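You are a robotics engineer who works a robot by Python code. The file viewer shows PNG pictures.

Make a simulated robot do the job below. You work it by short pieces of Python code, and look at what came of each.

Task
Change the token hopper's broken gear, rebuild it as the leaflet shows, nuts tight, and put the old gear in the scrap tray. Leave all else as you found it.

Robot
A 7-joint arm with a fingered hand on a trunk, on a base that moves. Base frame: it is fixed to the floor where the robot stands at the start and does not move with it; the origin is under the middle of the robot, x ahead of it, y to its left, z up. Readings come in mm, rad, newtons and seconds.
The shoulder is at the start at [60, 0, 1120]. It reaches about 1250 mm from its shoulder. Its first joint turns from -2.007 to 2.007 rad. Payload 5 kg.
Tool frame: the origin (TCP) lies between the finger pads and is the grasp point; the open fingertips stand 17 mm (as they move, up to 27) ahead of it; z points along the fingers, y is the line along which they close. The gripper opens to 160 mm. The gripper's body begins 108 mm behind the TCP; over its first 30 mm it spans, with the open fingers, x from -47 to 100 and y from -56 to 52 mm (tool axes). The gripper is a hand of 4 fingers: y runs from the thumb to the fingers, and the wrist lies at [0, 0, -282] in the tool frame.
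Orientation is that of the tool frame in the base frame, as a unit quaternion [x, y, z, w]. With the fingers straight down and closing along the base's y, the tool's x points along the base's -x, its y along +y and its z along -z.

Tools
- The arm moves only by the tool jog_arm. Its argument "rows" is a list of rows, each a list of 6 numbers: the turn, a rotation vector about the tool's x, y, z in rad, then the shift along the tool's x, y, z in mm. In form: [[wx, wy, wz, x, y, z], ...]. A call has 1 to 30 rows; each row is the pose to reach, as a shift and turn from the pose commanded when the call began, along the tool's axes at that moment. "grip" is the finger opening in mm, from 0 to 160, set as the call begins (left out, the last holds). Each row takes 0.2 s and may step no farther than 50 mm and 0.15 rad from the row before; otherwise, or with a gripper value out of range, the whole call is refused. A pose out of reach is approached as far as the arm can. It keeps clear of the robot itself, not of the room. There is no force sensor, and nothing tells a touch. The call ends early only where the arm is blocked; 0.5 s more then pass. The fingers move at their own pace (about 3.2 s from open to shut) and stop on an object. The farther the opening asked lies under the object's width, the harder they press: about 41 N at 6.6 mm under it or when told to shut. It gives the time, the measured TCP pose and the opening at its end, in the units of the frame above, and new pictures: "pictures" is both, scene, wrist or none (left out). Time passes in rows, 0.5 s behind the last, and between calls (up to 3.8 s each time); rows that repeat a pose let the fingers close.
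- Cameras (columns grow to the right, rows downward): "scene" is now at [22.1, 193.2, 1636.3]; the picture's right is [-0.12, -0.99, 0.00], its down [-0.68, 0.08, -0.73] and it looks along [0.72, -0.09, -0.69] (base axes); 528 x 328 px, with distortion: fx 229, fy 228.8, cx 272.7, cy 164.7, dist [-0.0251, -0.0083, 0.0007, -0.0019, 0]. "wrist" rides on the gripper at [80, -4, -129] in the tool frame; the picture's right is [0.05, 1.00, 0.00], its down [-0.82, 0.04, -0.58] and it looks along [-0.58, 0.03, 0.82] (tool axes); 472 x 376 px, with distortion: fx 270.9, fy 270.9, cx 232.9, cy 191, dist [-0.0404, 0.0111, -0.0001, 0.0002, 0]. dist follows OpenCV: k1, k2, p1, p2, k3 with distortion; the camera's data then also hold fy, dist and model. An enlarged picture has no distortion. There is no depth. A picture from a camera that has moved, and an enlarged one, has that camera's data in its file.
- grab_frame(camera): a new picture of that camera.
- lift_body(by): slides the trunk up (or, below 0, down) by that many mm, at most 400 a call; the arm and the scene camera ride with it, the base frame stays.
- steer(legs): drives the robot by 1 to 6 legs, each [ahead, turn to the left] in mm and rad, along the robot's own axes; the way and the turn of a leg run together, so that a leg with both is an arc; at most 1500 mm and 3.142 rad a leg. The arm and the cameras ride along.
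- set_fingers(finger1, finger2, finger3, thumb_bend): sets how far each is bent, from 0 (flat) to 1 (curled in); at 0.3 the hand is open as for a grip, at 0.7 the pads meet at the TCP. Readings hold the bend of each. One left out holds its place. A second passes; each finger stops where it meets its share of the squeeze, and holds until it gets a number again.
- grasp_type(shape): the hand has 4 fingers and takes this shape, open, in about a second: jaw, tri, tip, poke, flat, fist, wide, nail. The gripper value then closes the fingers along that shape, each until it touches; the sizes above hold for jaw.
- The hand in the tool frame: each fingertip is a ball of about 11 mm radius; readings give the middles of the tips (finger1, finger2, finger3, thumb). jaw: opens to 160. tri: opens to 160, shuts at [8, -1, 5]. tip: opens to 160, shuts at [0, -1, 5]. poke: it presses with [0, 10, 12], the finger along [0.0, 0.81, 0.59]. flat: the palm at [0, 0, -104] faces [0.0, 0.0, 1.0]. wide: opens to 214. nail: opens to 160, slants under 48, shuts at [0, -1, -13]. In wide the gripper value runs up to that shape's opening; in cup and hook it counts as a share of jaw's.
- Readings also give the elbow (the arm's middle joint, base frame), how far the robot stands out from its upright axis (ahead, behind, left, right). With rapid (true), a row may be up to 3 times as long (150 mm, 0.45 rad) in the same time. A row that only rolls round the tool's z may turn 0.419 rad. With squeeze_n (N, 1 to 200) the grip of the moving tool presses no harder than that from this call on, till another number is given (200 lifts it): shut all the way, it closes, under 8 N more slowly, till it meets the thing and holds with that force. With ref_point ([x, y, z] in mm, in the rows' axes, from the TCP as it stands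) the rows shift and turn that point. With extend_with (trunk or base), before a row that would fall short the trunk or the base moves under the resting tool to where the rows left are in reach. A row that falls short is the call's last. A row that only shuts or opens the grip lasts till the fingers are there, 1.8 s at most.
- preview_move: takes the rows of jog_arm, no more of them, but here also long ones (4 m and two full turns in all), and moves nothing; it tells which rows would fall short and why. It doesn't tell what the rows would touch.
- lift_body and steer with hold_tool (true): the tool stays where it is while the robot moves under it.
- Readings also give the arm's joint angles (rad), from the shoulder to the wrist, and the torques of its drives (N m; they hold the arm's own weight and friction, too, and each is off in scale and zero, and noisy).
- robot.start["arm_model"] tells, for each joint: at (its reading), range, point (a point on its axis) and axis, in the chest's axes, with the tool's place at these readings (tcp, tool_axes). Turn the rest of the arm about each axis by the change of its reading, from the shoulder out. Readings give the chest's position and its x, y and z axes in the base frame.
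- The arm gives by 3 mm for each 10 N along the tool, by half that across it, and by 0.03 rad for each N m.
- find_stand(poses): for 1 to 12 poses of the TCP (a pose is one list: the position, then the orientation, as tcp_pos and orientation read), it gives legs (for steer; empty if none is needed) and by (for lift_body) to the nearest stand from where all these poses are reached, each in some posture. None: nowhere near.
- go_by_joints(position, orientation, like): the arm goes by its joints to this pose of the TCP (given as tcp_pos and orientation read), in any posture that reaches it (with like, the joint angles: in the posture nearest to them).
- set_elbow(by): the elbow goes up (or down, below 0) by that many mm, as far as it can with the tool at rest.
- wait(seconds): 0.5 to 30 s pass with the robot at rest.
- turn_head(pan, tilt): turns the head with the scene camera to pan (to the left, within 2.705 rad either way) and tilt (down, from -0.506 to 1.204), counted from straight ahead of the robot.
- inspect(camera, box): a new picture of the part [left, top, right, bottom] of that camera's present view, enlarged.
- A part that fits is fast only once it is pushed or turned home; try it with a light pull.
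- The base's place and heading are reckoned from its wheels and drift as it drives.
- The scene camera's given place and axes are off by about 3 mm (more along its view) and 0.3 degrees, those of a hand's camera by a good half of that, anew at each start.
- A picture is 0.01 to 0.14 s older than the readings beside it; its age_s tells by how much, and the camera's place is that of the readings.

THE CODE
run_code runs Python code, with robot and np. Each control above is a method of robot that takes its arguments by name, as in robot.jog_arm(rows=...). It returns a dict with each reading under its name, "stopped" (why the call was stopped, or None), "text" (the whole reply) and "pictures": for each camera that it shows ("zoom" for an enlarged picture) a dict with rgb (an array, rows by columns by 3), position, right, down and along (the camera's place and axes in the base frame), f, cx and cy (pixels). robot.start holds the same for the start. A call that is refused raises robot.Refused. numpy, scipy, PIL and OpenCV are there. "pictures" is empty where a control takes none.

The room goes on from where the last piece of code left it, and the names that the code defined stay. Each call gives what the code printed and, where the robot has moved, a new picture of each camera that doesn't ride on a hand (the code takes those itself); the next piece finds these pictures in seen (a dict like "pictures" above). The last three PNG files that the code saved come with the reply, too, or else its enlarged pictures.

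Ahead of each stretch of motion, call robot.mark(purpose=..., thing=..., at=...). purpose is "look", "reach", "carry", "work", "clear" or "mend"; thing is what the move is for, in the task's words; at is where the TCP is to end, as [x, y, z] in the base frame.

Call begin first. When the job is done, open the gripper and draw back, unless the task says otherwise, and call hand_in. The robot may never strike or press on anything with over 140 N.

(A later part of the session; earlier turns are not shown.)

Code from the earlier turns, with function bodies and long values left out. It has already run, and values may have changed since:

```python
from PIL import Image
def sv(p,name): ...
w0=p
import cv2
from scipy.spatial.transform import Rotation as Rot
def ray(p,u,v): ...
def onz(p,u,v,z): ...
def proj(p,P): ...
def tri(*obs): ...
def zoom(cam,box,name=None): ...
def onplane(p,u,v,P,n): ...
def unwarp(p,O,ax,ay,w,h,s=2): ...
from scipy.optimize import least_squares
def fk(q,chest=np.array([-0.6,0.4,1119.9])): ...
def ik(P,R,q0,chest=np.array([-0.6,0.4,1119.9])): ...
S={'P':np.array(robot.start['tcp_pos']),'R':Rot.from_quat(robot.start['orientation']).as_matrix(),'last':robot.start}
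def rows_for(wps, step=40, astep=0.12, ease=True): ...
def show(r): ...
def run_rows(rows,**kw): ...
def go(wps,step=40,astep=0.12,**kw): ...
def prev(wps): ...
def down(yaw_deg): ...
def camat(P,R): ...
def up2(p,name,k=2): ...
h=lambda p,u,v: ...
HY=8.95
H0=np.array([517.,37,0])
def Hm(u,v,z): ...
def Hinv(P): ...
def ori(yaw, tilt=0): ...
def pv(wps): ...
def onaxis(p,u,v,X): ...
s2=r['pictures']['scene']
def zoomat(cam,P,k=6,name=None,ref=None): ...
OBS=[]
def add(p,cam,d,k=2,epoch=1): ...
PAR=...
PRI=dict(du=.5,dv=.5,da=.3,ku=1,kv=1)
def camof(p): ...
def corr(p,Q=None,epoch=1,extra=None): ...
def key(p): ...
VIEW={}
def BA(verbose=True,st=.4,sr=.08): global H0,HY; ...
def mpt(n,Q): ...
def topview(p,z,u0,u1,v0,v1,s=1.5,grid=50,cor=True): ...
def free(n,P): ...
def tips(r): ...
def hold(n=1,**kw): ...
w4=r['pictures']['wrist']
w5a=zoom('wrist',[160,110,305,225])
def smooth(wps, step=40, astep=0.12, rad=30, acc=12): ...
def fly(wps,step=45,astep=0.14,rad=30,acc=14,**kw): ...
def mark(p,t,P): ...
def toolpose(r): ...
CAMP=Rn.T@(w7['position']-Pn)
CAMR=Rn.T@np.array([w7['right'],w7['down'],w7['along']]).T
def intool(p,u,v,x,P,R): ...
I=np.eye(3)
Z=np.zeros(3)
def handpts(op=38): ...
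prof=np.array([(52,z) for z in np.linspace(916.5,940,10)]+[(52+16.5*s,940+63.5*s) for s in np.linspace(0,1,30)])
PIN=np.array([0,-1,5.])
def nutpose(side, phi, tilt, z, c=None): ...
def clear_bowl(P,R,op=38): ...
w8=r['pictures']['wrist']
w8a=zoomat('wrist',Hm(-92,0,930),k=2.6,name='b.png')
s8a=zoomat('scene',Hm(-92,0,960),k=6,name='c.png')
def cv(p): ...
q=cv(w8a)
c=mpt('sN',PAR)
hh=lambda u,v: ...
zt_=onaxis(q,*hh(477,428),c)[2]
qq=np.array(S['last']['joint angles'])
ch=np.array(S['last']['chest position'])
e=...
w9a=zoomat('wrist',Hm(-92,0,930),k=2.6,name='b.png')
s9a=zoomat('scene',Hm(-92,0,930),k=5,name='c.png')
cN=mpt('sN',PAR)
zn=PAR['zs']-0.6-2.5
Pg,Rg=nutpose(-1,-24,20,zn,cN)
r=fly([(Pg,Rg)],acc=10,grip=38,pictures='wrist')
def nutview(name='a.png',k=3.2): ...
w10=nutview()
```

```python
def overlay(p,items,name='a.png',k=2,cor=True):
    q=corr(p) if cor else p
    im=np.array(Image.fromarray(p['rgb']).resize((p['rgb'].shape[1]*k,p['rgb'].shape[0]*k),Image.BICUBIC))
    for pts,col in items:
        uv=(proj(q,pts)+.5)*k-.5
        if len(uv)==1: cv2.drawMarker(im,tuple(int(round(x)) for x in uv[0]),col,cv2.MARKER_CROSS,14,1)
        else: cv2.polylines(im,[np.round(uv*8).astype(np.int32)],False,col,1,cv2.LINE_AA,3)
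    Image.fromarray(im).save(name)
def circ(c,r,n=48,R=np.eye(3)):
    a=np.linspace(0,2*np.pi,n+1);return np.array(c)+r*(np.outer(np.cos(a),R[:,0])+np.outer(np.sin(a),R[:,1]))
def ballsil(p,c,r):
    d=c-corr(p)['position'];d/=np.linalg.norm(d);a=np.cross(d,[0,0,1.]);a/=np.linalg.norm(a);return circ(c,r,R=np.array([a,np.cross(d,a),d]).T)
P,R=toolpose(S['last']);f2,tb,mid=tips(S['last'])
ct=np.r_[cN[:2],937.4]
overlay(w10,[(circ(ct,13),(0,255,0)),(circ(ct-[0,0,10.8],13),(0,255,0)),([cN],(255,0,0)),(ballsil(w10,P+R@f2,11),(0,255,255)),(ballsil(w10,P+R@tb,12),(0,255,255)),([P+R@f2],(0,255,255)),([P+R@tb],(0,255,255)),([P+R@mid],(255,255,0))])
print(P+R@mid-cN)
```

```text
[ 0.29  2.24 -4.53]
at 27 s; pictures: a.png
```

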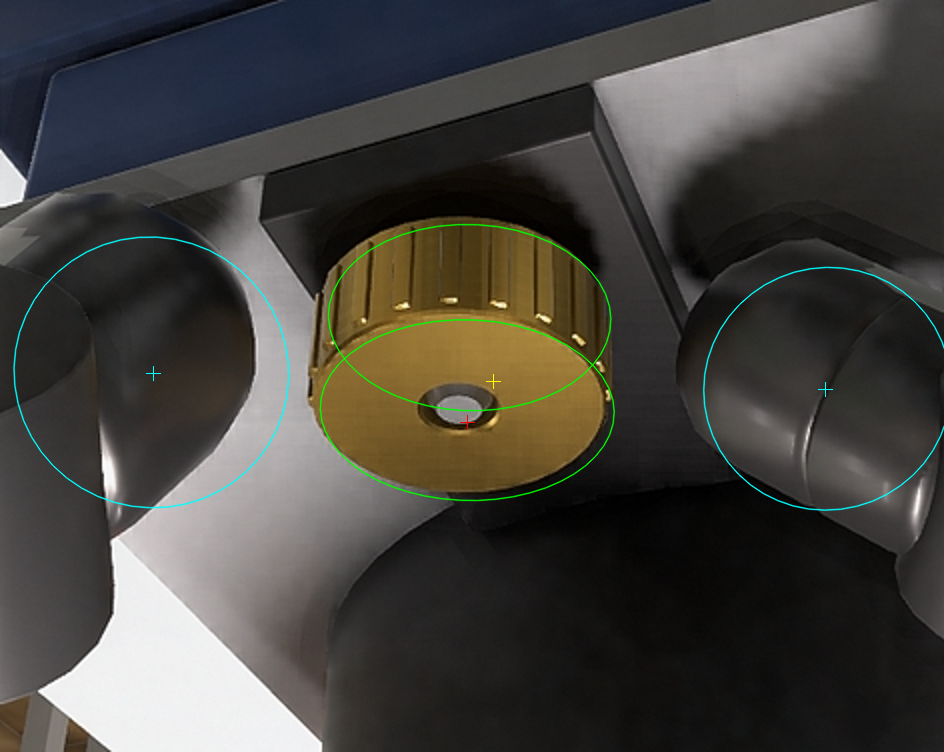

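```python
def tcp_of(p):
    Rc=np.array([p['right'],p['down'],p['along']]).T;R=Rc@CAMR.T
    return np.array(p['position'])-R@CAMP,R
def corr(p,Q=None,epoch=1,extra=None):
    Q=Q or PAR;cam=camof(p)
    Rc=np.array([p['right'],p['down'],p['along']]).T
    pos=np.array(p['position'])+Rc@np.array([Q[cam+'t'+i] for i in 'xyz'])
    Rc=Rc@Rot.from_rotvec(np.radians([Q[cam+'r'+i] for i in 'xyz'])).as_matrix()
    if extra is not None:
        E=Rot.from_rotvec(np.radians(extra[3:])).as_matrix();piv=tcp_of(p)[0] if cam=='w' else pos
        pos=piv+E@(pos-piv)+extra[:3];Rc=E@Rc
    if epoch==0:
        E=Rot.from_euler('z',Q['ea'],degrees=True).as_matrix();pos=E@pos+[Q['ex'],Q['ey'],0];Rc=E@Rc
    q=dict(p);q.update(position=pos,right=Rc[:,0],down=Rc[:,1],along=Rc[:,2]);return q
print(tcp_of(w10)[0],P,Rot.from_matrix(tcp_of(w10)[1].T@R).as_rotvec())
HOBS=[(w10,np.array([0,29.1,5.8]),*hh(799,364)),(w10,np.array([0,-31.4,4.0]),*hh(121,345)),(w5a,np.array([0,21.4,5.6]),*hh(716,366))]
def BA(st=.5,sr=.12,short=True):
    names=list(PAR);views=list(dict.fromkeys(key(o[0]) for o in OBS));vi={id(o[0]):views.index(key(o[0])) for o in OBS}
    groups={}
    for i,o in enumerate(OBS): groups.setdefault(id(o[0]),[]).append(o)
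    order=[o for g in groups.values() for o in g]
    def res(x):
        Q=dict(zip(names,x));e=x[len(names):].reshape(-1,6);out=[]
        for k_,g in groups.items():
            q=corr(g[0][0],Q,g[0][2],e[vi[k_]])
            out.append(((proj(q,[mpt(o[3],Q) for o in g])-[o[4:6] for o in g])/0.7).ravel())
        for p,X,u,v in HOBS:
            Pt,Rt=tcp_of(p);out.append((proj(corr(p,Q),Pt+Rt@X)[0]-[u,v])/(p['f']/160*.7))
        return np.r_[np.concatenate(out),[Q[n]/PRI[n] for n in PRI],(e/[st,st,st,sr,sr,sr]).ravel()]
    x0=np.r_[[PAR[n] for n in names],np.concatenate([VIEW.get(v,np.zeros(6)) for v in views])]
    s=least_squares(res,x0,loss='soft_l1',f_scale=2)
    PAR.update(zip(names,s.x))
    for k_,e in zip(views,s.x[len(names):].reshape(-1,6)): VIEW[k_]=e
    sd=np.sqrt(np.diag(np.linalg.pinv(s.jac.T@s.jac)))
    print(', '.join(f'{n}={PAR[n]:.2f}±{d:.2f}' for n,d in zip(names,sd)))
    e=s.fun[:2*len(OBS)].reshape(-1,2)*.7;print('rms',round(np.sqrt((e**2).mean()),2),[(o[3],np.round(x,1).tolist()) for o,x in zip(order,e) if np.abs(x).max()>1.5],'hand',s.fun[2*len(OBS):2*len(OBS)+2*len(HOBS)])
    print(s.x[len(names):].reshape(-1,6)[-(4 if short else 100):])
    global H0,HY
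    H0=np.array([PAR['x'],PAR['y'],0]);HY=PAR['yaw']
add(w10,'w',dict(sN=(460,408)))
BA(short=False)
cN=mpt('sN',PAR);print(cN,P+R@mid-cN)
```

```text
[425.43  26.57 937.63] [426.8  29.4 938.2] [-0.  0.  0.]
x=519.99±0.61, y=40.37±0.49, yaw=9.35±0.14, zb=854.49±0.79, bl=122.06±0.35, bw=72.60±0.21, ol=114.41±0.34, ow=63.19±0.19, zo=855.97±0.77, dl=105.36±0.31, dw=59.75±0.17, zd=916.48±0.67, du=-0.11±0.16, dv=0.23±0.16, da=-0.19±0.07, su=92.50±0.31, zs=938.76±0.66, ku=0.21±0.30, kv=-0.08±0.30, zk=1029.56±0.64, wtx=-0.74±0.49, wrx=0.01±0.10, wty=1.80±0.50, wry=-0.03±0.11, wtz=1.65±0.84, wrz=-0.02±0.09, stx=-1.58±1.82, srx=0.41±0.13, sty=-4.24±1.86, sry=0.01±0.12, stz=-6.68±2.43, srz=-0.38±0.13, ex=0.19±0.82, ey=-0.97±1.21, ea=0.00±0.10, bv=-6.96±0.21, gear.x=513.75±0.86, gear.y=202.77±0.73, gear.z=870.36±1.09, lfoot.x=633.56±1.78, lfoot.y=257.67±0.99, lfoot.z=852.43±1.94
rms 0.42 [] hand [-0.75 -0.07 -0.23 -0.31  0.14  2.27]
[[ 0.01  0.03 -0.15  0.02  0.06 -0.01]
 [-0.17 -0.06  0.15  0.01  0.06  0.05]
 [ 0.14  0.03 -0.01 -0.03 -0.03  0.02]
 [-0.1   0.03  0.08  0.02  0.   -0.02]
 [ 0.13  0.04  0.08 -0.01 -0.11  0.  ]
 [-0.09 -0.25 -0.11 -0.03 -0.01 -0.01]
 [-0.02  0.07  0.01  0.03 -0.    0.  ]
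 [ 0.03 -0.02  0.02 -0.01 -0.03  0.01]
 [-0.3   0.6  -0.5   0.04 -0.02  0.01]
 [-0.12 -0.01 -0.04 -0.01  0.02  0.02]
 [ 0.08 -0.02 -0.01 -0.   -0.02  0.01]
 [-0.07 -0.06  0.01 -0.04  0.03  0.02]
 [-0.01 -1.03 -0.08 -0.03 -0.03 -0.05]
 [ 0.56  0.47  0.56 -0.   -0.    0.  ]]
[428.73  25.35 938.76] [-0.82  2.58 -5.26]
at 27 s; pictures: none, as the robot has not moved
```

```python
r=robot.grab_frame(camera='wrist');print([k for k in r]);print(r['text'])
HOBS.pop()
BA()
def now():
    p=robot.grab_frame(camera='wrist')['pictures']['wrist'];return tcp_of(p)
P,R=now();cN=mpt('sN',PAR);print(P,P-S['P'],Rot.from_matrix(R@S['R'].T).as_rotvec()*1000,'pinch-stud',P+R@PIN-cN)
```

```text
['stopped', 'text', 'taken', 'pictures']
taken
x=519.68±0.63, y=40.31±0.53, yaw=9.35±0.14, zb=854.15±0.80, bl=122.04±0.35, bw=72.60±0.21, ol=114.39±0.34, ow=63.20±0.19, zo=855.63±0.78, dl=105.34±0.31, dw=59.75±0.17, zd=916.15±0.68, du=-0.11±0.16, dv=0.23±0.16, da=-0.19±0.07, su=92.47±0.31, zs=938.43±0.68, ku=0.17±0.31, kv=-0.10±0.30, zk=1029.31±0.65, wtx=-0.79±0.54, wrx=0.01±0.10, wty=1.36±0.52, wry=-0.04±0.11, wtz=1.64±0.85, wrz=-0.03±0.09, stx=-1.50±1.83, srx=0.39±0.12, sty=-3.97±1.85, sry=0.01±0.12, stz=-6.62±2.44, srz=-0.39±0.13, ex=0.23±0.82, ey=-0.98±1.21, ea=0.01±0.10, bv=-6.98±0.21, gear.x=513.43±0.87, gear.y=202.69±0.76, gear.z=870.01±1.10, lfoot.x=633.27±1.79, lfoot.y=257.60±1.02, lfoot.z=852.01±1.95
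rms 0.42 [] hand [-0.65  0.59 -0.12  0.35]
[[ 0.08 -0.02 -0.01 -0.   -0.02  0.01]
 [-0.07 -0.06  0.01 -0.04  0.03  0.02]
 [-0.02 -1.07 -0.07 -0.03 -0.03 -0.05]
 [ 0.56  0.42  0.57 -0.   -0.    0.  ]]
[425.43  26.57 937.63] [-0.78 -0.53 -2.  ] [0.17 0.66 0.17] pinch-stud [-1.6  -0.12 -5.5 ]
at 27 s; pictures: none, as the robot has not moved
```

```python
S['P']=P.copy()
NUT=dict(side=-1,c=cN.copy(),phi=-24,z=935.,tilt=20,turn=0.)
def rel(P,R): return [float(x) for x in np.r_[Rot.from_matrix(S['R'].T@R).as_rotvec(),S['R'].T@(P-S['P'])]]
def stroke(phi1,dz=0,lead=2,amax=8.,**kw):
    N=NUT;n=int(np.ceil(abs(phi1-N['phi'])/amax))+1
    w=np.r_[.5,np.ones(n-2),.5] if n>2 else np.ones(n);ss=np.cumsum(w)/w.sum()
    rows=[rel(*nutpose(N['side'],N['phi'],N['tilt'],N['z'],N['c']))]*lead
    rows+=[rel(*nutpose(N['side'],N['phi']+(phi1-N['phi'])*s,N['tilt'],N['z']+dz*s,N['c'])) for s in ss]
    r=run_rows(rows,**kw);N['phi']=phi1;N['z']+=dz;return r
mark('work','near nut',nutpose(-1,40,20,935,cN)[0])
r=run_rows([rel(*nutpose(-1,-24,20,935,cN))]*4,grip=0,squeeze_n=40);print(tips(r))
w11=nutview('a.png');P,R=now();print(P+R@PIN-cN)
```

```text
t 28.6 stop None tcp [427.5, 29.1, 939.7] err [0.47 2.41 0.  ] rerr [ 0. -0. -0.] w 22.9 q [0.134, 0.038, 0.267, 2.32, -0.298, 0.476, -0.944]
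(array([-0.1, 18.6,  5.1]), array([  0.5, -22.7,   3.5]), array([ 0.2 , -2.05,  4.3 ]))
[-0.96  0.67 -4.95]
at 29 s; pictures: scene, a.png
```

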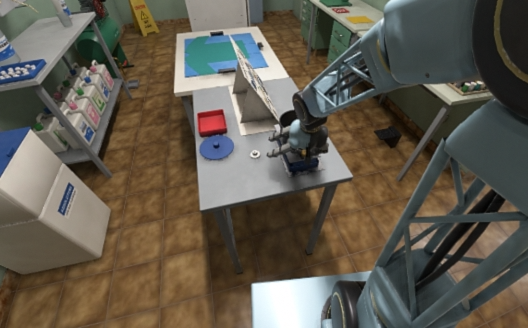

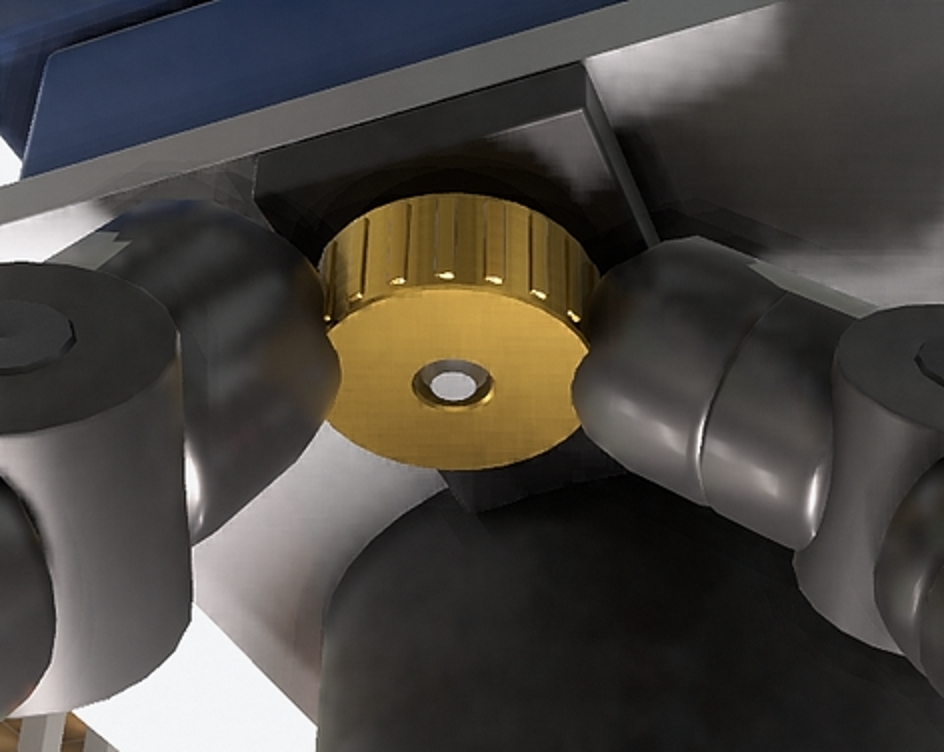

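```python
r=stroke(40,dz=0.2,lead=0);print(tips(r),r['joint torques'])
w12=nutview('a.png');P,R=now();print(P+R@PIN-cN)
up2(robot.grab_frame(camera='wrist')['pictures']['wrist'],'b.png')
s12=zoomat('scene',cN+[0,0,20],k=6,name='c.png')
```

```text
t 30.8 stop None tcp [430.9, 28.4, 940.3] err [4.34 3.76 0.4 ] rerr [ 0.02 -0.   -0.  ] w 21.7 q [0.363, 0.096, 0.267, 2.255, 0.475, 0.641, -2.889]
(array([-0.1, 18.5,  6.3]), array([ -0.2, -21.3,   3.3]), array([-0.15, -1.4 ,  4.8 ])) [0.27, -28.58, -0.26, -12.41, -1.32, 0.86, -0.03]
[ 3.15  3.68 -2.96]
at 31 s; pictures: scene, a.png, b.png, c.png
```

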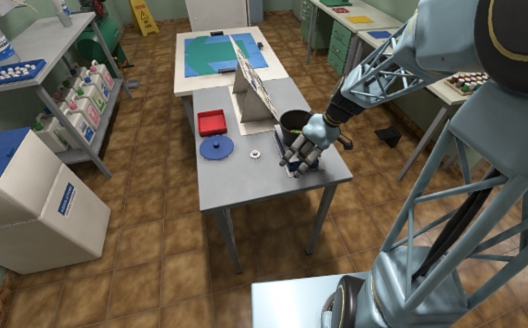

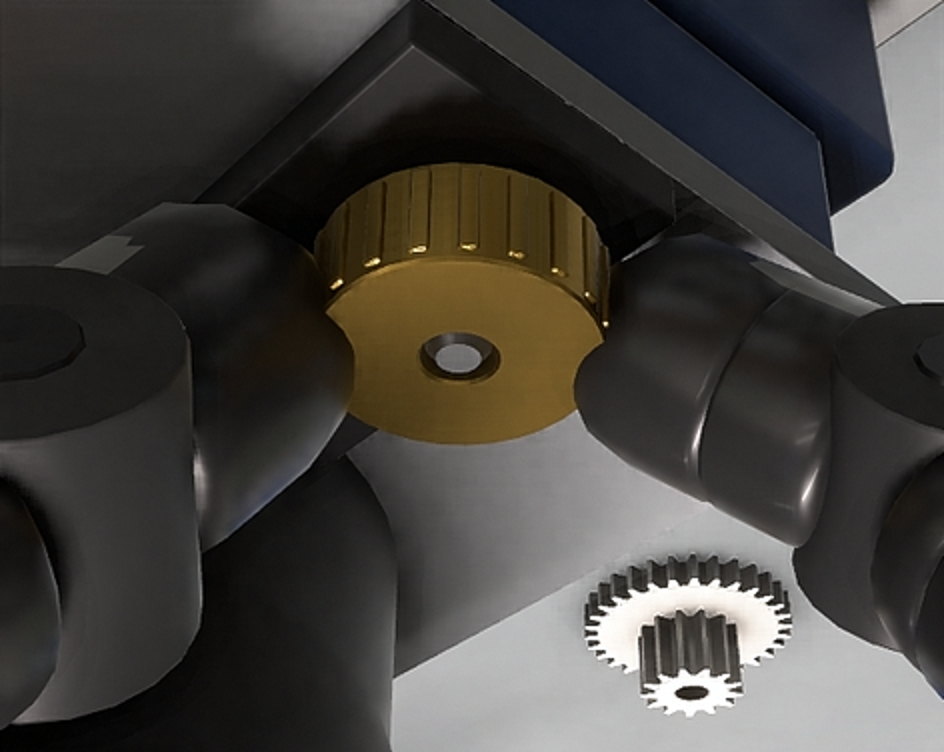

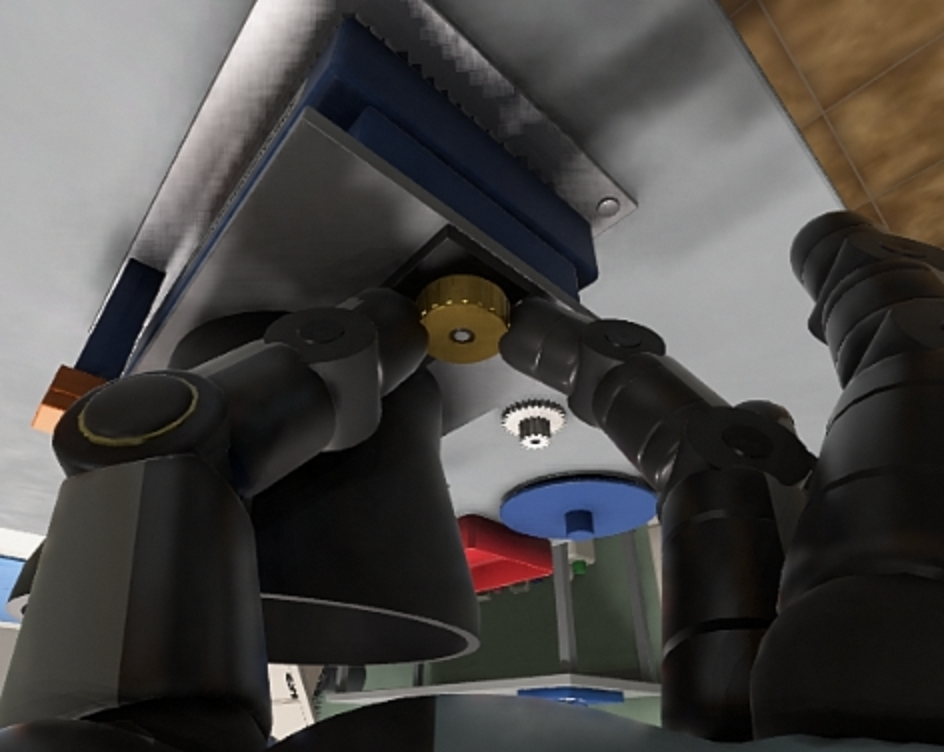

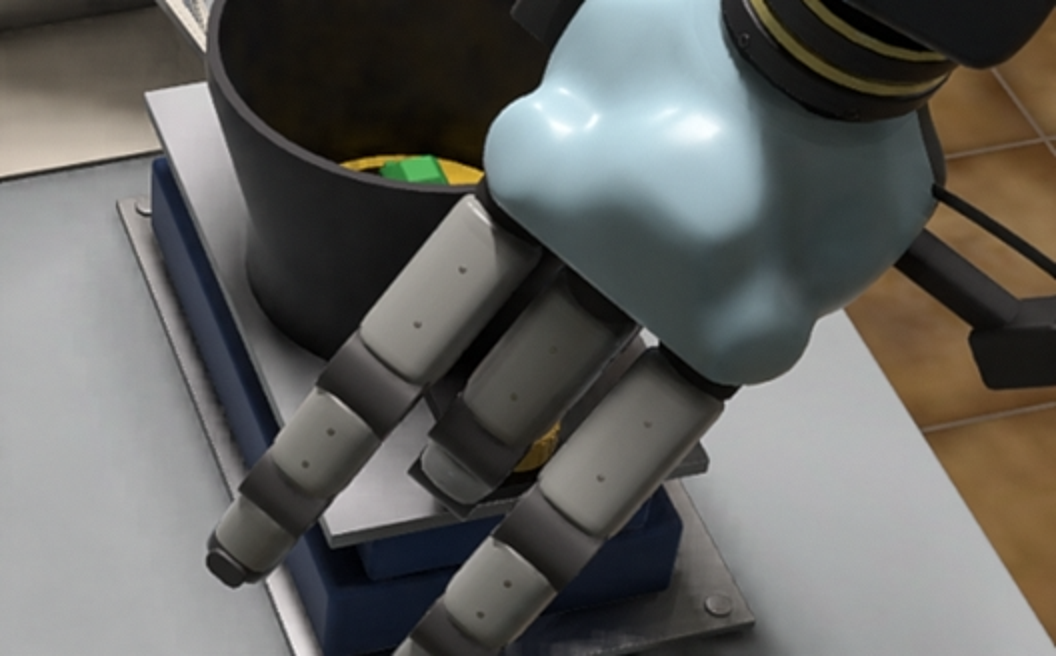

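```python
def crop(p,u,v,w=60,k=6): 
    return cv2.resize(cv2.getRectSubPix(p['rgb'],(w,w),(u/2,v/2)),None,fx=k,fy=k,interpolation=cv2.INTER_CUBIC)
Image.fromarray(np.hstack([crop(w10,460,408),crop(w11,453,384),crop(w12,460,356)])).save('a.png')
def knurl(p,u,v,z=937.7):
    q=corr(p);c=onz(q,*hh(u,v),z);a0=np.arctan2(*(q['position']-c)[[1,0]])
    return c,np.degrees(a0)
for p,(u,v),gs in[(w10,(460,407),[(362,319),(402,305),(449,299),(498,304),(543,318),(579,340)]),(w11,(453,383),[(357,296),(397,281),(445,275),(495,280),(539,293),(576,316)]),(w12,(460,356),[(337,284),(373,261),(418,249),(468,246),(516,253),(558,270)])]:
    c,a0=knurl(p,u,v);G=np.array([onz(corr(p),*hh(*g),936.7) for g in gs])-c
    print(c,round(a0,1),np.degrees(np.arctan2(G[:,1],G[:,0]))%360,np.hypot(G[:,0],G[:,1]))
w12z=zoom('wrist',[192,135,271,198]);up2(w12z,'b.png')
```

```text
[427.88  24.84 937.7 ] 166.8 [206.15 189.32 171.89 153.93 135.6  117.05] [13.33 13.23 13.19 13.03 12.99 13.04]
[425.76  25.57 937.7 ] 166.7 [206.09 188.71 170.63 152.04 134.29 115.35] [12.86 12.85 12.82 12.77 12.92 13.06]
[429.86  26.51 937.7 ] -129.1 [283.2  264.49 246.83 228.73 211.09 193.19] [13.19 13.23 13.08 13.07 13.1  13.08]
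at 31 s; pictures: a.png, b.png
```

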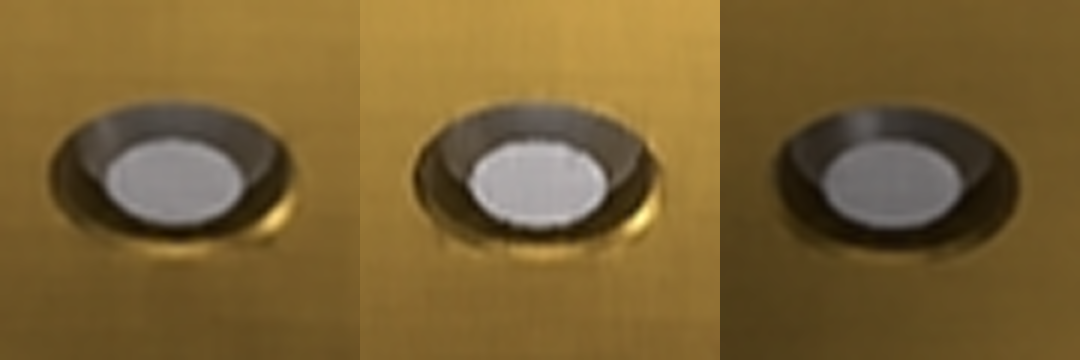

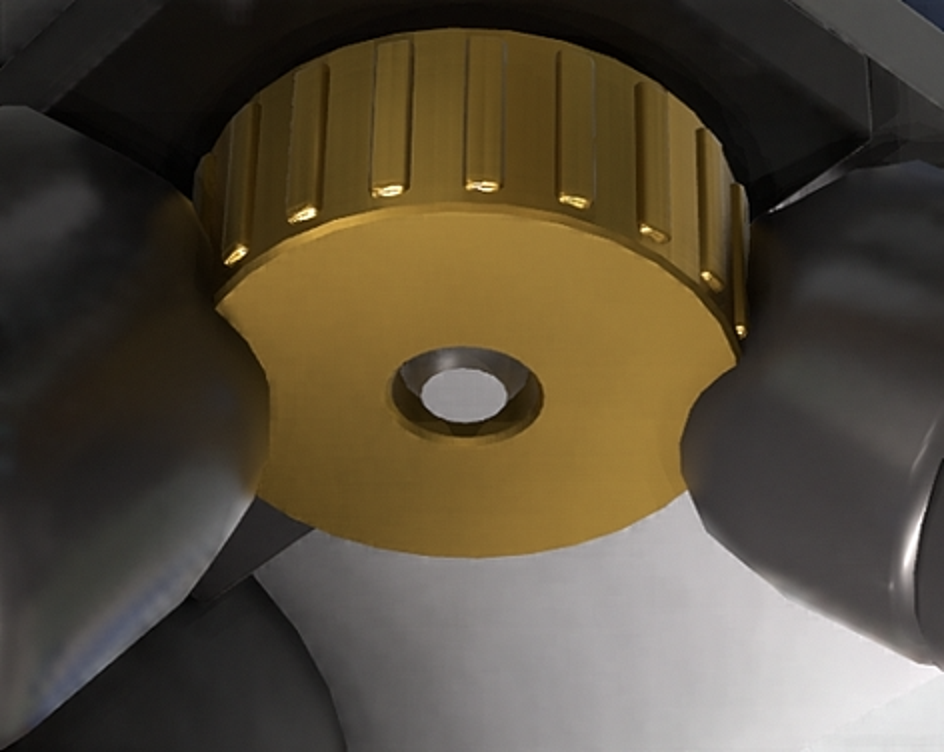

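```python
NUT['z']=935.5
r=stroke(-24,lead=2,grip=36);print(tips(r),r['joint torques'])
w13=nutview('a.png');w13z=zoom('wrist',[192,140,271,203]);up2(w13z,'b.png')
```

```text
t 34.1 stop None tcp [428.2, 28.5, 940.8] err [1.17 1.81 0.6 ] rerr [0. 0. 0.] w 36.5 q [0.124, 0.037, 0.255, 2.32, -0.293, 0.476, -0.953]
(array([-0.5, 29.6,  5.8]), array([ -0.3, -30.8,   3.7]), array([-0.4 , -0.6 ,  4.75])) [-1.84, -24.74, -1.05, -18.27, -0.38, -0.68, 0.23]
at 34 s; pictures: scene, a.png, b.png
```

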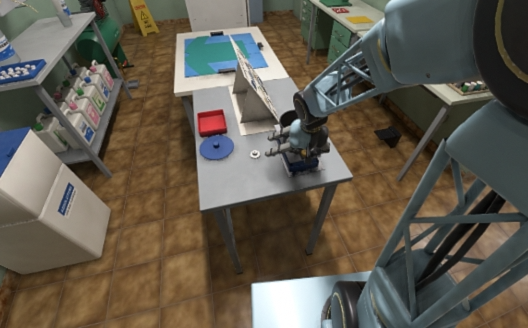

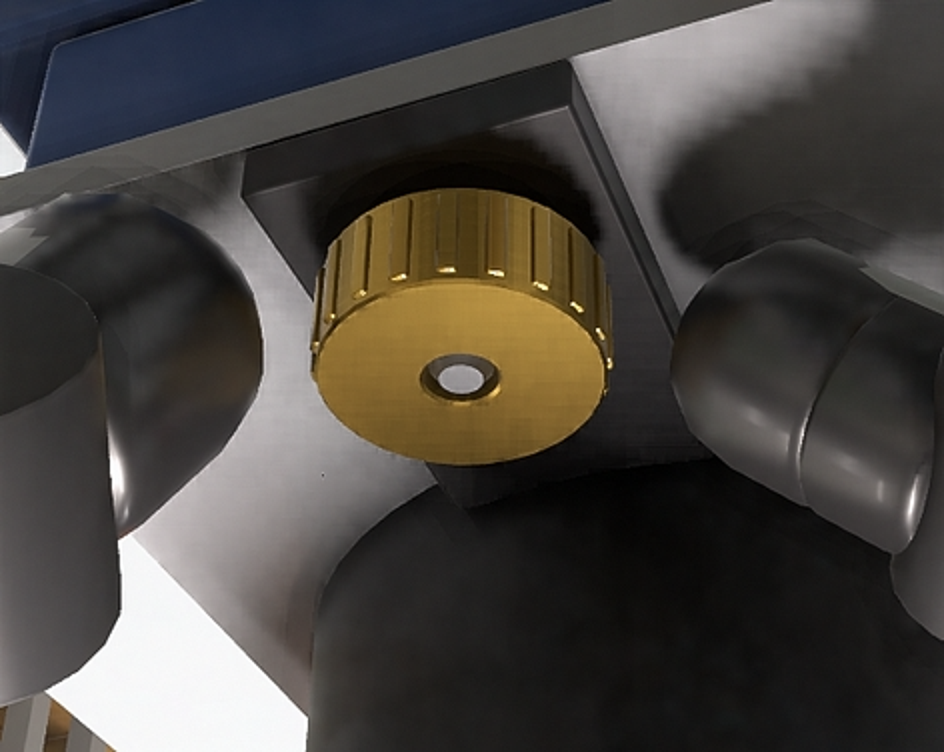

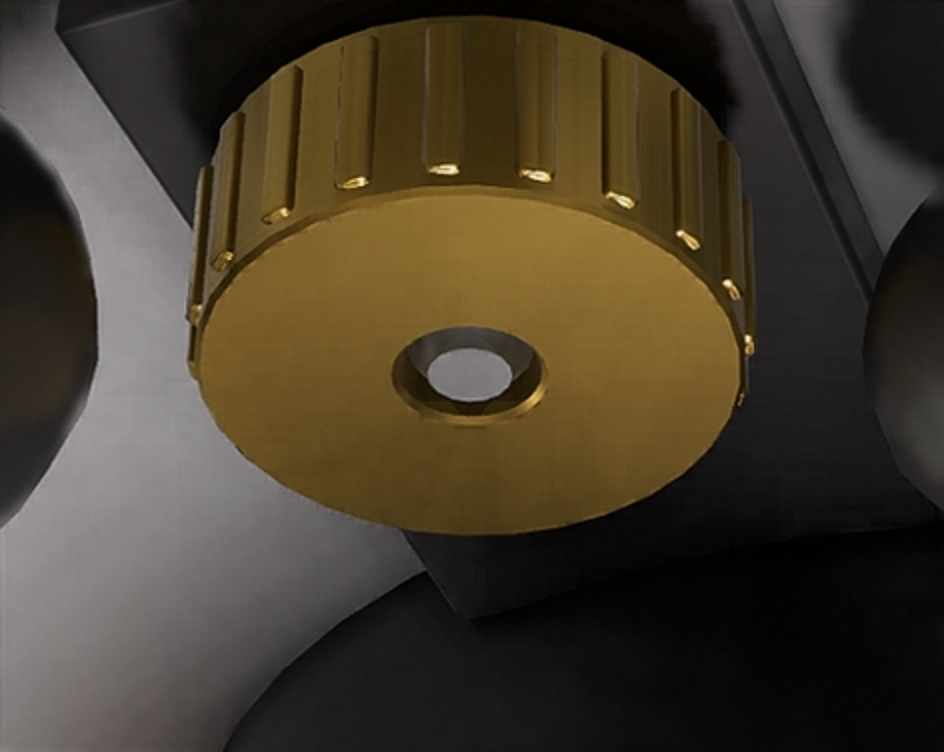

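```python
from scipy import ndimage as ndi
def nutfit(p,u,v,dbg=None):
    # u,v: hole centre in 1x pixels. returns the stud top's centre and the hole rim's ellipse
    k=6;s=p['f']/862.;w=int(64*s)
    im=cv2.resize(cv2.getRectSubPix(p['rgb'],(w,w),(u,v)),None,fx=k,fy=k,interpolation=cv2.INTER_CUBIC).astype(float)
    c=(w*k-1)/2;b=im[...,2];ref=b[int(c)-6:int(c)+7,int(c)-6:int(c)+7].mean()
    lab,n=ndi.label(b>ref*.72);m=lab==lab[int(c),int(c)];yy,xx=np.nonzero(m)
    g=im[...,0]-im[...,2];ring=np.median(g[:int(8*s*k)]);lab,n=ndi.label(g<ring*.6);m2=ndi.binary_fill_holes(lab==lab[int(c),int(c)])
    cs=cv2.findContours(m2.astype('uint8'),0,1)[0];e=cv2.fitEllipse(max(cs,key=len))
    if dbg is not None:
        o=im.astype('uint8').copy();cv2.ellipse(o,e,(0,255,0),1);cv2.drawContours(o,cv2.findContours(m.astype('uint8'),0,1)[0],-1,(255,0,0),1);dbg.append(cv2.resize(o,(384,384)))
    sc=max(e[1])/7.
    return np.array([xx.mean()-e[0][0],yy.mean()-e[0][1]])/sc,np.array(e[1])/sc,sc
dbg=[]
for p,u,v in[(w10,460,408),(w11,453,386),(w12,459,358),(w13,461,379),(w12z,464,395),(w13z,470,375)]: print(nutfit(p,u/2,v/2,dbg))
Image.fromarray(np.vstack([np.hstack(dbg[:3]),np.hstack(dbg[3:])])).save('a.png')
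```

```text
(array([0.13, 0.28]), array([4.09, 7.  ]), 34.51275416782924)
(array([0.13, 0.28]), array([4.18, 7.  ]), 34.43440464564732)
(array([-0.03,  0.12]), array([4.15, 7.  ]), 35.283704485212056)
(array([0.11, 0.16]), array([4.22, 7.  ]), 34.20071193150112)
(array([-0.1 ,  0.05]), array([4.18, 7.  ]), 66.31358555385044)
(array([0.13, 0.16]), array([4.18, 7.  ]), 64.71204485212054)
at 34 s; pictures: a.png
```

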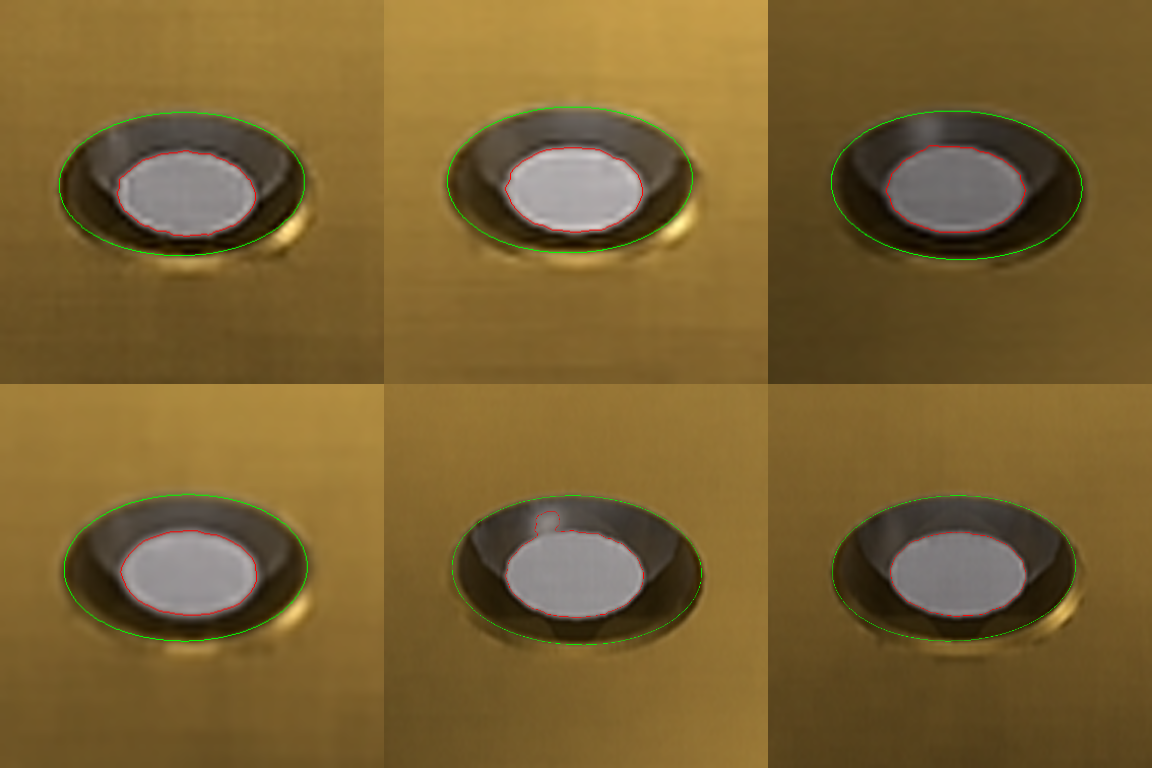

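```python
def findstud(p):
    im=p['rgb'].astype(float);g=ndi.gaussian_filter(im[...,0]-im[...,2],1)
    m=g>30;lab,n=ndi.label(m);big=np.argmax(np.bincount(lab.ravel())[1:])+1;m=lab==big
    holes=ndi.binary_fill_holes(m)&~m;lab,n=ndi.label(holes);hb=np.argmax(np.bincount(lab.ravel())[1:])+1
    yy,xx=np.nonzero(lab==hb);return xx.mean(),yy.mean()
LOG=[]
def look():
    p=zoom('wrist',[182,128,281,207]);u,v=findstud(p);dbg=[]
    try: off=nutfit(p,u,v,dbg)[0]
    except Exception as e: off=np.array([np.nan]*2)
    LOG.append(p);return p,u,v,off
def cycle(a,b,sq=15,pull=1.2,back=True,op=35):
    z0=NUT['z'];dz=(b-a)/360
    r=stroke(b,dz=dz+pull,lead=3,grip=0,squeeze_n=sq);p,u,v,off=look()
    print('   hole px',round(u),round(v),'stud offset',off,'torque7',r['joint torques'][6],'w',r['gripper_width'])
    NUT['turn']+=b-a
    if back: stroke(a,dz=-pull,lead=2,grip=op)
NUT['turn']=55;NUT['z']=935.2
r=stroke(32,dz=1.3,lead=3,grip=0,squeeze_n=15);p,u,v,off=look();print(u,v,off,r['joint torques']);up2(p,'a.png')
NUT['turn']+=56
```

```text
t 37.6 stop None tcp [427.0, 27.4, 941.1] err [ 0.51  2.49 -0.1 ] rerr [-0. -0.  0.] w 22.3 q [0.318, 0.072, 0.244, 2.276, 0.421, 0.59, -2.7]
228.80355555555556 199.43733333333333 [-0.08  0.01] [-2.42, -27.55, 0.84, -17.37, 0.32, 0.07, 0.56]
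at 38 s; pictures: scene, a.png
```

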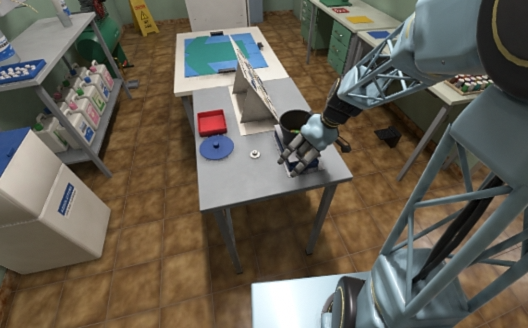

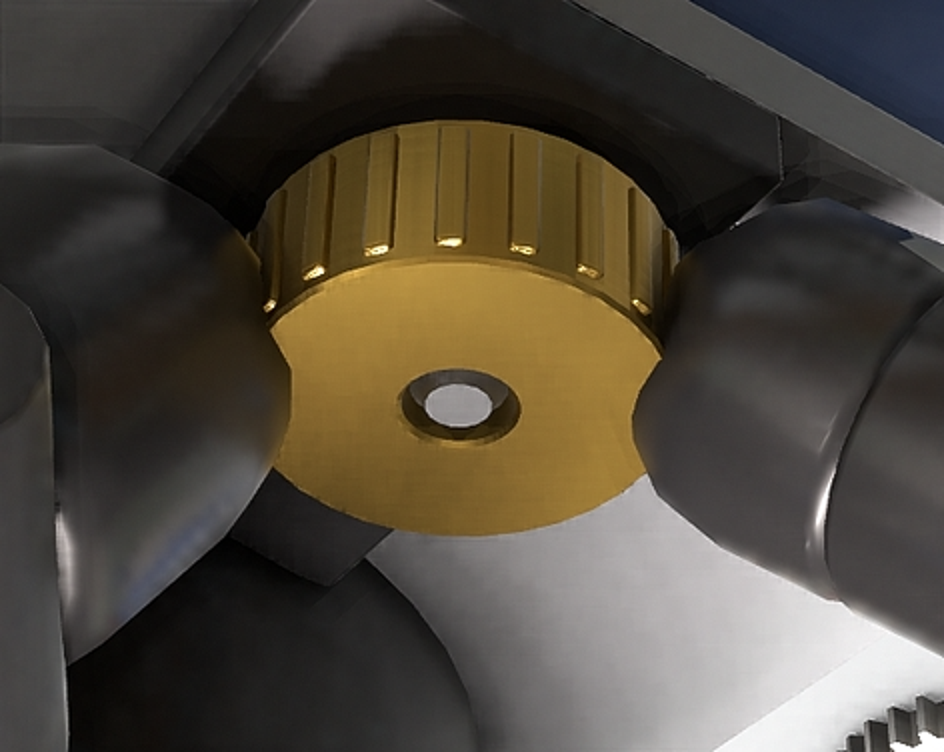

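```python
import io,contextlib
def quiet(f,*a,**k):
    b=io.StringIO()
    with contextlib.redirect_stdout(b): r=f(*a,**k)
    if r['stopped']: print(b.getvalue());raise RuntimeError('stopped')
    return r
def depth(p):
    # stud's bright top against the hole's rim, in picture mm (down positive)
    u,v=findstud(p);im=p['rgb'].astype(float);g=im[...,0]-im[...,2]
    ring=np.median(g[int(v)-30:int(v)-24,int(u)-15:int(u)+15]);lab,n=ndi.label(g<ring*.6);m=ndi.binary_fill_holes(lab==lab[int(v),int(u)])
    yy,xx=np.nonzero(m);b=im[...,2]*ndi.binary_erosion(m);mm=b>max(70,b.max()*.72);y2,x2=np.nonzero(mm)
    sc=(xx.max()-xx.min()+1)/7.
    return ((y2.max()-yy.mean())/sc if len(y2)>10 else np.nan),u,v
print([round(depth(p)[0],2) for p in(w13z,LOG[-1])])
def loosen(n,a=-26,b=34,pull=1.2):
    last=depth(LOG[-1])[0]
    for i in range(n):
        quiet(stroke,a,dz=-pull,lead=2,grip=35)
        r=quiet(stroke,b,dz=(b-a)/360+pull,lead=3,grip=0,squeeze_n=15);NUT['turn']+=b-a
        p=zoom('wrist',[182,128,281,207]);LOG.append(p);d,u,v=depth(p)
        print('turn',NUT['turn'],'depth',round(d,2),'hole',round(u),round(v),'w',r['gripper_width'],'t7',r['joint torques'][6],'err',np.array(r['tcp_pos'])-S['P'])
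        if not(-0.4<d-last<-0.02): break
        last=d
    up2(LOG[-1],'a.png')
loosen(5)
```

```text
[np.float64(1.31), np.float64(1.15)]
turn 171 depth 1.02 hole 228 202 w 21.7 t7 0.22 err [ 2.3   1.46 -0.17]
turn 231 depth 0.94 hole 229 197 w 21.7 t7 0.42 err [ 1.4   0.16 -0.13]
turn 291 depth 0.77 hole 233 197 w 21.1 t7 0.35 err [ 2.    1.56 -0.3 ]
turn 351 depth 0.68 hole 233 196 w 20.9 t7 0.19 err [ 2.2  -0.24 -1.17]
turn 411 depth 0.56 hole 230 194 w 21.1 t7 0.5 err [1.3  1.06 0.67]
at 73 s; pictures: scene, a.png
```

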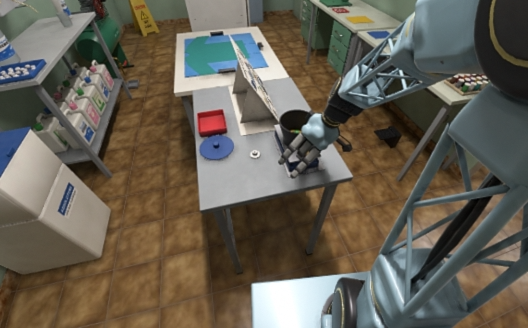

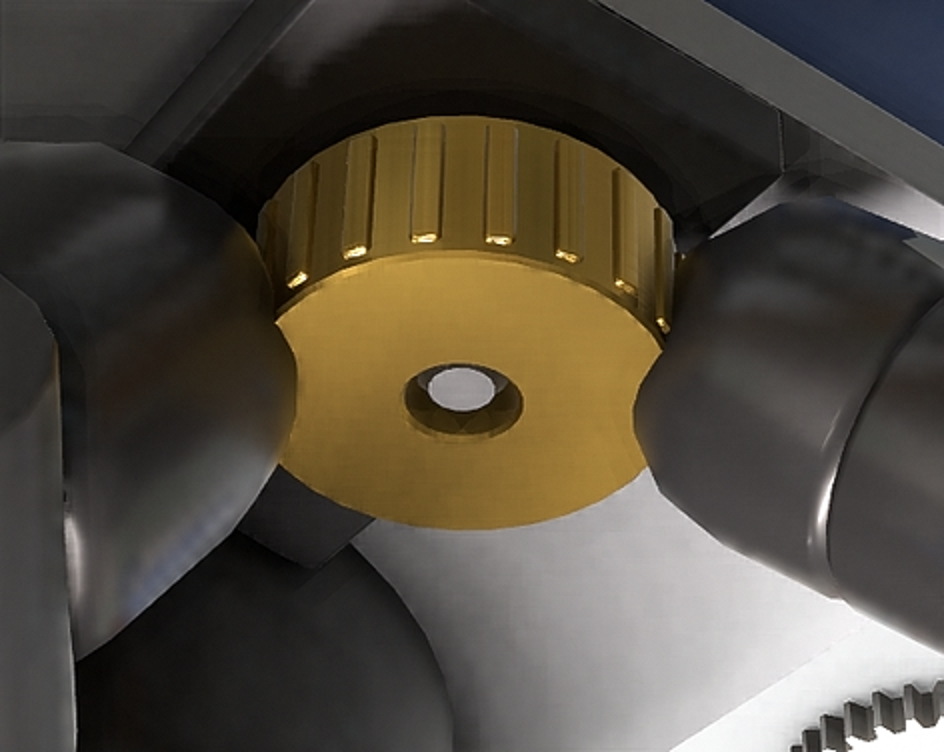

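```python
loosen(6,a=-27,b=37)
```

```text
turn 475 depth 0.51 hole 233 193 w 19.9 t7 0.58 err [2.47 1.56 0.39]
turn 539 depth 0.37 hole 231 193 w 19.5 t7 0.55 err [1.97 0.46 1.01]
turn 603 depth 0.2 hole 235 193 w 20.4 t7 0.29 err [2.47 1.46 1.03]
turn 667 depth 0.05 hole 228 192 w 21.4 t7 0.29 err [ 1.67  0.16 -0.14]
turn 731 depth -0.07 hole 231 195 w 21.2 t7 0.27 err [1.27 0.96 0.78]
turn 795 depth -0.12 hole 230 195 w 21.4 t7 0.5 err [ 1.47  0.96 -0.6 ]
at 116 s; pictures: scene, a.png
```

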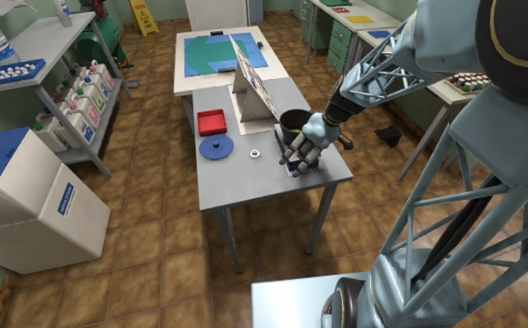

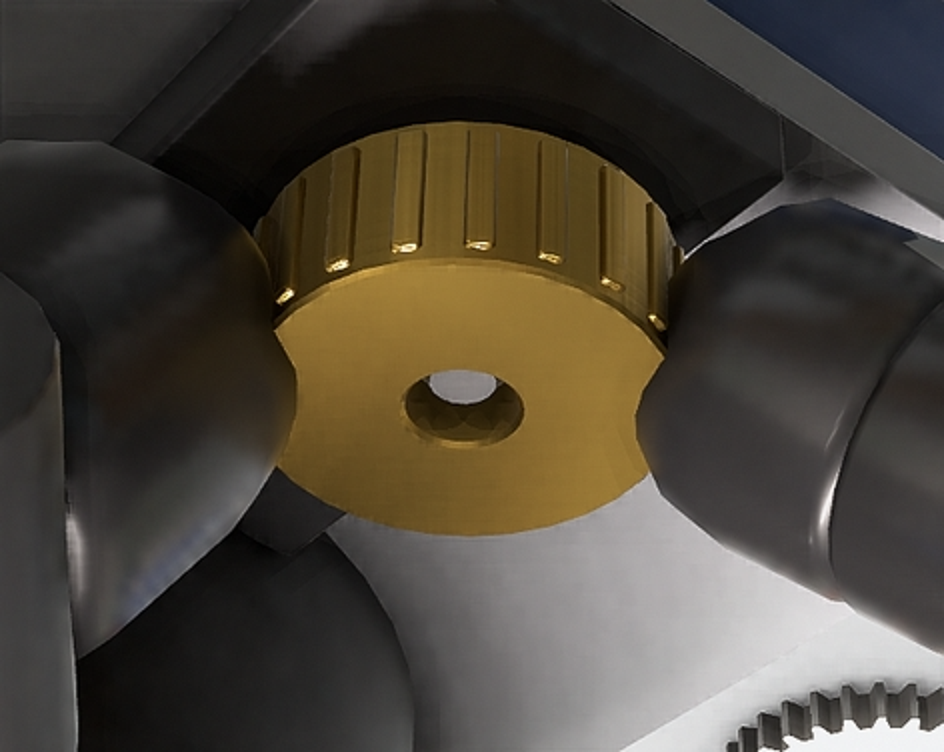

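```python
cw=corr(dict(camat(np.zeros(3),np.eye(3)),rgb=w10['rgb']))
print('open160 thumb',intool(cw,97,322,13,Z,I),intool(cw,70,425,15,Z,I))
print('open20',intool(cw,328,330,13,Z,I),intool(cw,152,407,15,Z,I))
im=Image.fromarray(w0['rgb'][125:265,0:130]).resize((780,840),Image.BICUBIC);im=im.point(lambda x:min(255,int(255*(x/255)**.55)));im.save('a.png')
im=Image.fromarray(s2['rgb'][55:125,290:370]).resize((960,840),Image.BICUBIC);im.save('b.png')
up2(s9a,'c.png')
```

```text
open160 thumb [ 13.   -87.78 -18.11] [ 15.   -70.15 -57.14]
open20 [ 13.   -33.52 -17.18] [ 15.   -58.53 -51.18]
at 116 s; pictures: a.png, b.png, c.png
```

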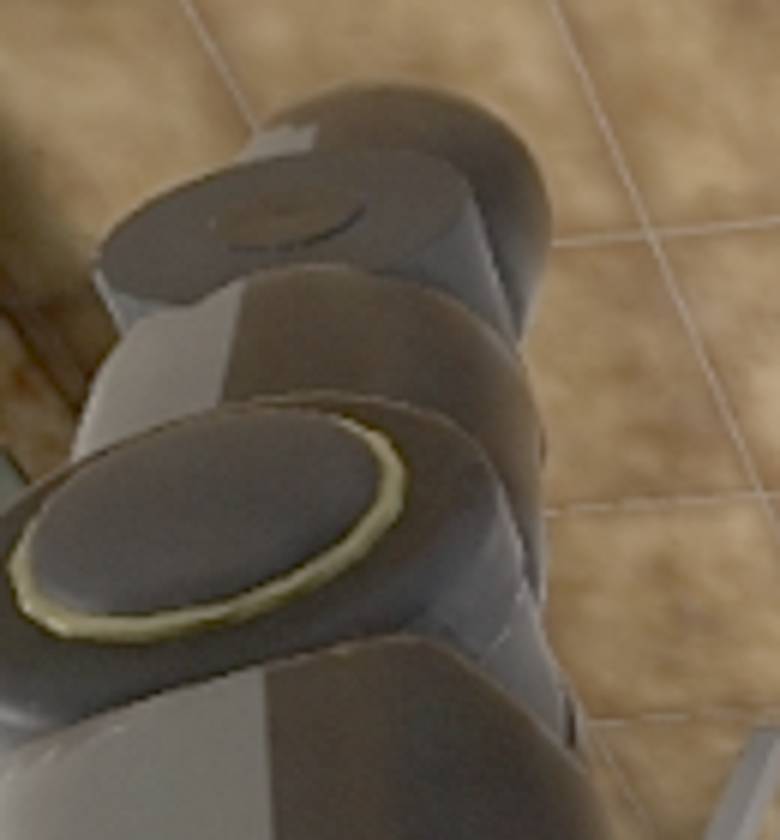

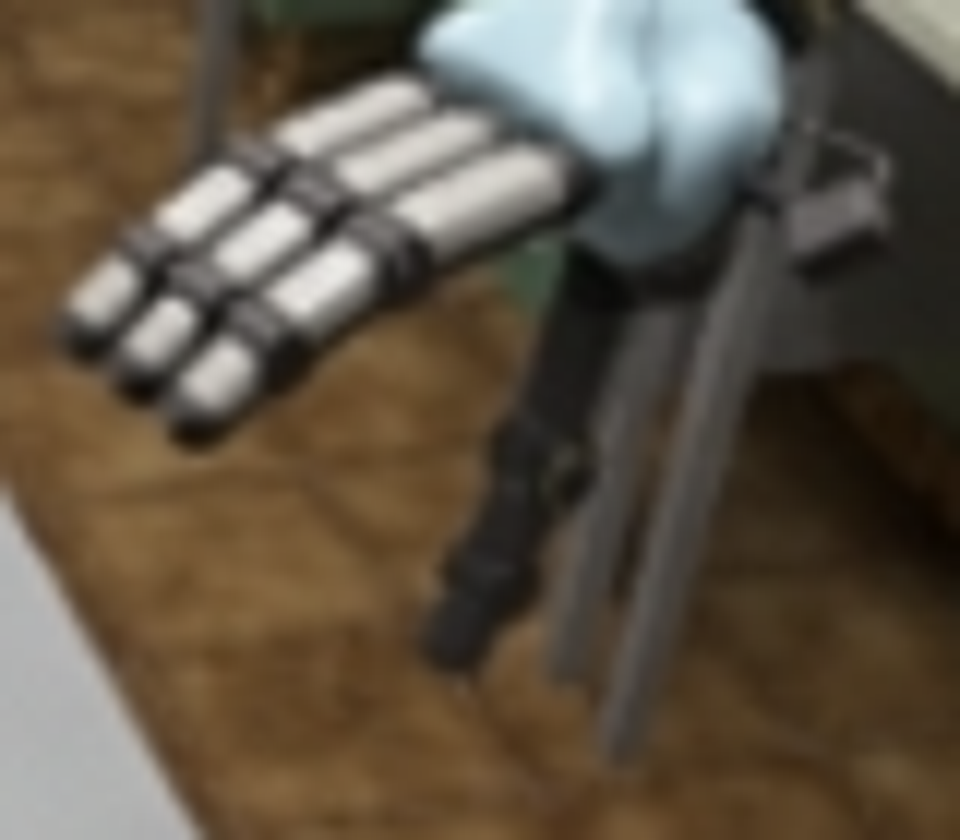

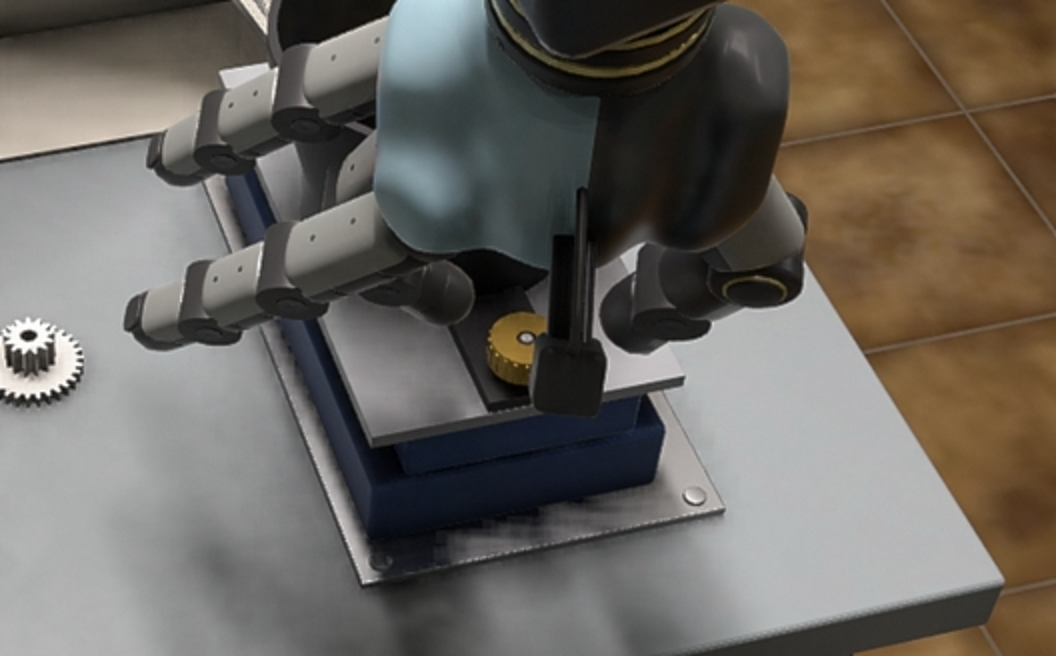

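```python
TH=np.array([0,-92.1,3.5])
def dialR(side,phi=20): return ori(HY+(0 if side<0 else -180)+phi,20)@Rot.from_euler('x',8,degrees=True).as_matrix()
Rd=dialR(-1);print(Rd[:,1],Rd[:,2])
def thumbclear(P,R):
    c=np.array([(0,-92,3.5),(0,-88,-18),(0,-70,-57),(0,-40,-108),(-38,-44,-116)]);rr=[12,15.5,18,17,12];best=1e9
    for i in range(4):
        for s in np.linspace(0,1,8):
            W=Hinv(P+R@(c[i]+(c[i+1]-c[i])*s));best=min(best,np.hypot(np.hypot(*W[:2])-prof[:,0],W[2]-prof[:,1]).min()-(rr[i]+(rr[i+1]-rr[i])*s))
    return best
ZN0=937.7;top=ZN0+2.0
def dialpose(c,a,r,z,R): return np.array([c[0]+r*np.cos(a),c[1]+r*np.sin(a),z])-R@TH
print([round(thumbclear(dialpose(cN,a,10.5,top+10,Rd),Rd)) for a in np.linspace(0,6.28,9)])
print(ik(dialpose(cN,0,0,top+10,Rd),Rd,np.array(S['last']['joint angles']),np.array(S['last']['chest position'])))
```

```text
[-0.44  0.89 -0.13] [ 0.36  0.04 -0.93]
[15, 17, 24, 31, 35, 33, 27, 19, 15]
(array([ 0.23, -0.05,  0.47,  2.41, -0.06,  0.41, -1.77]), np.float64(0.0833615604593283))
at 116 s; pictures: none, as the robot has not moved
```

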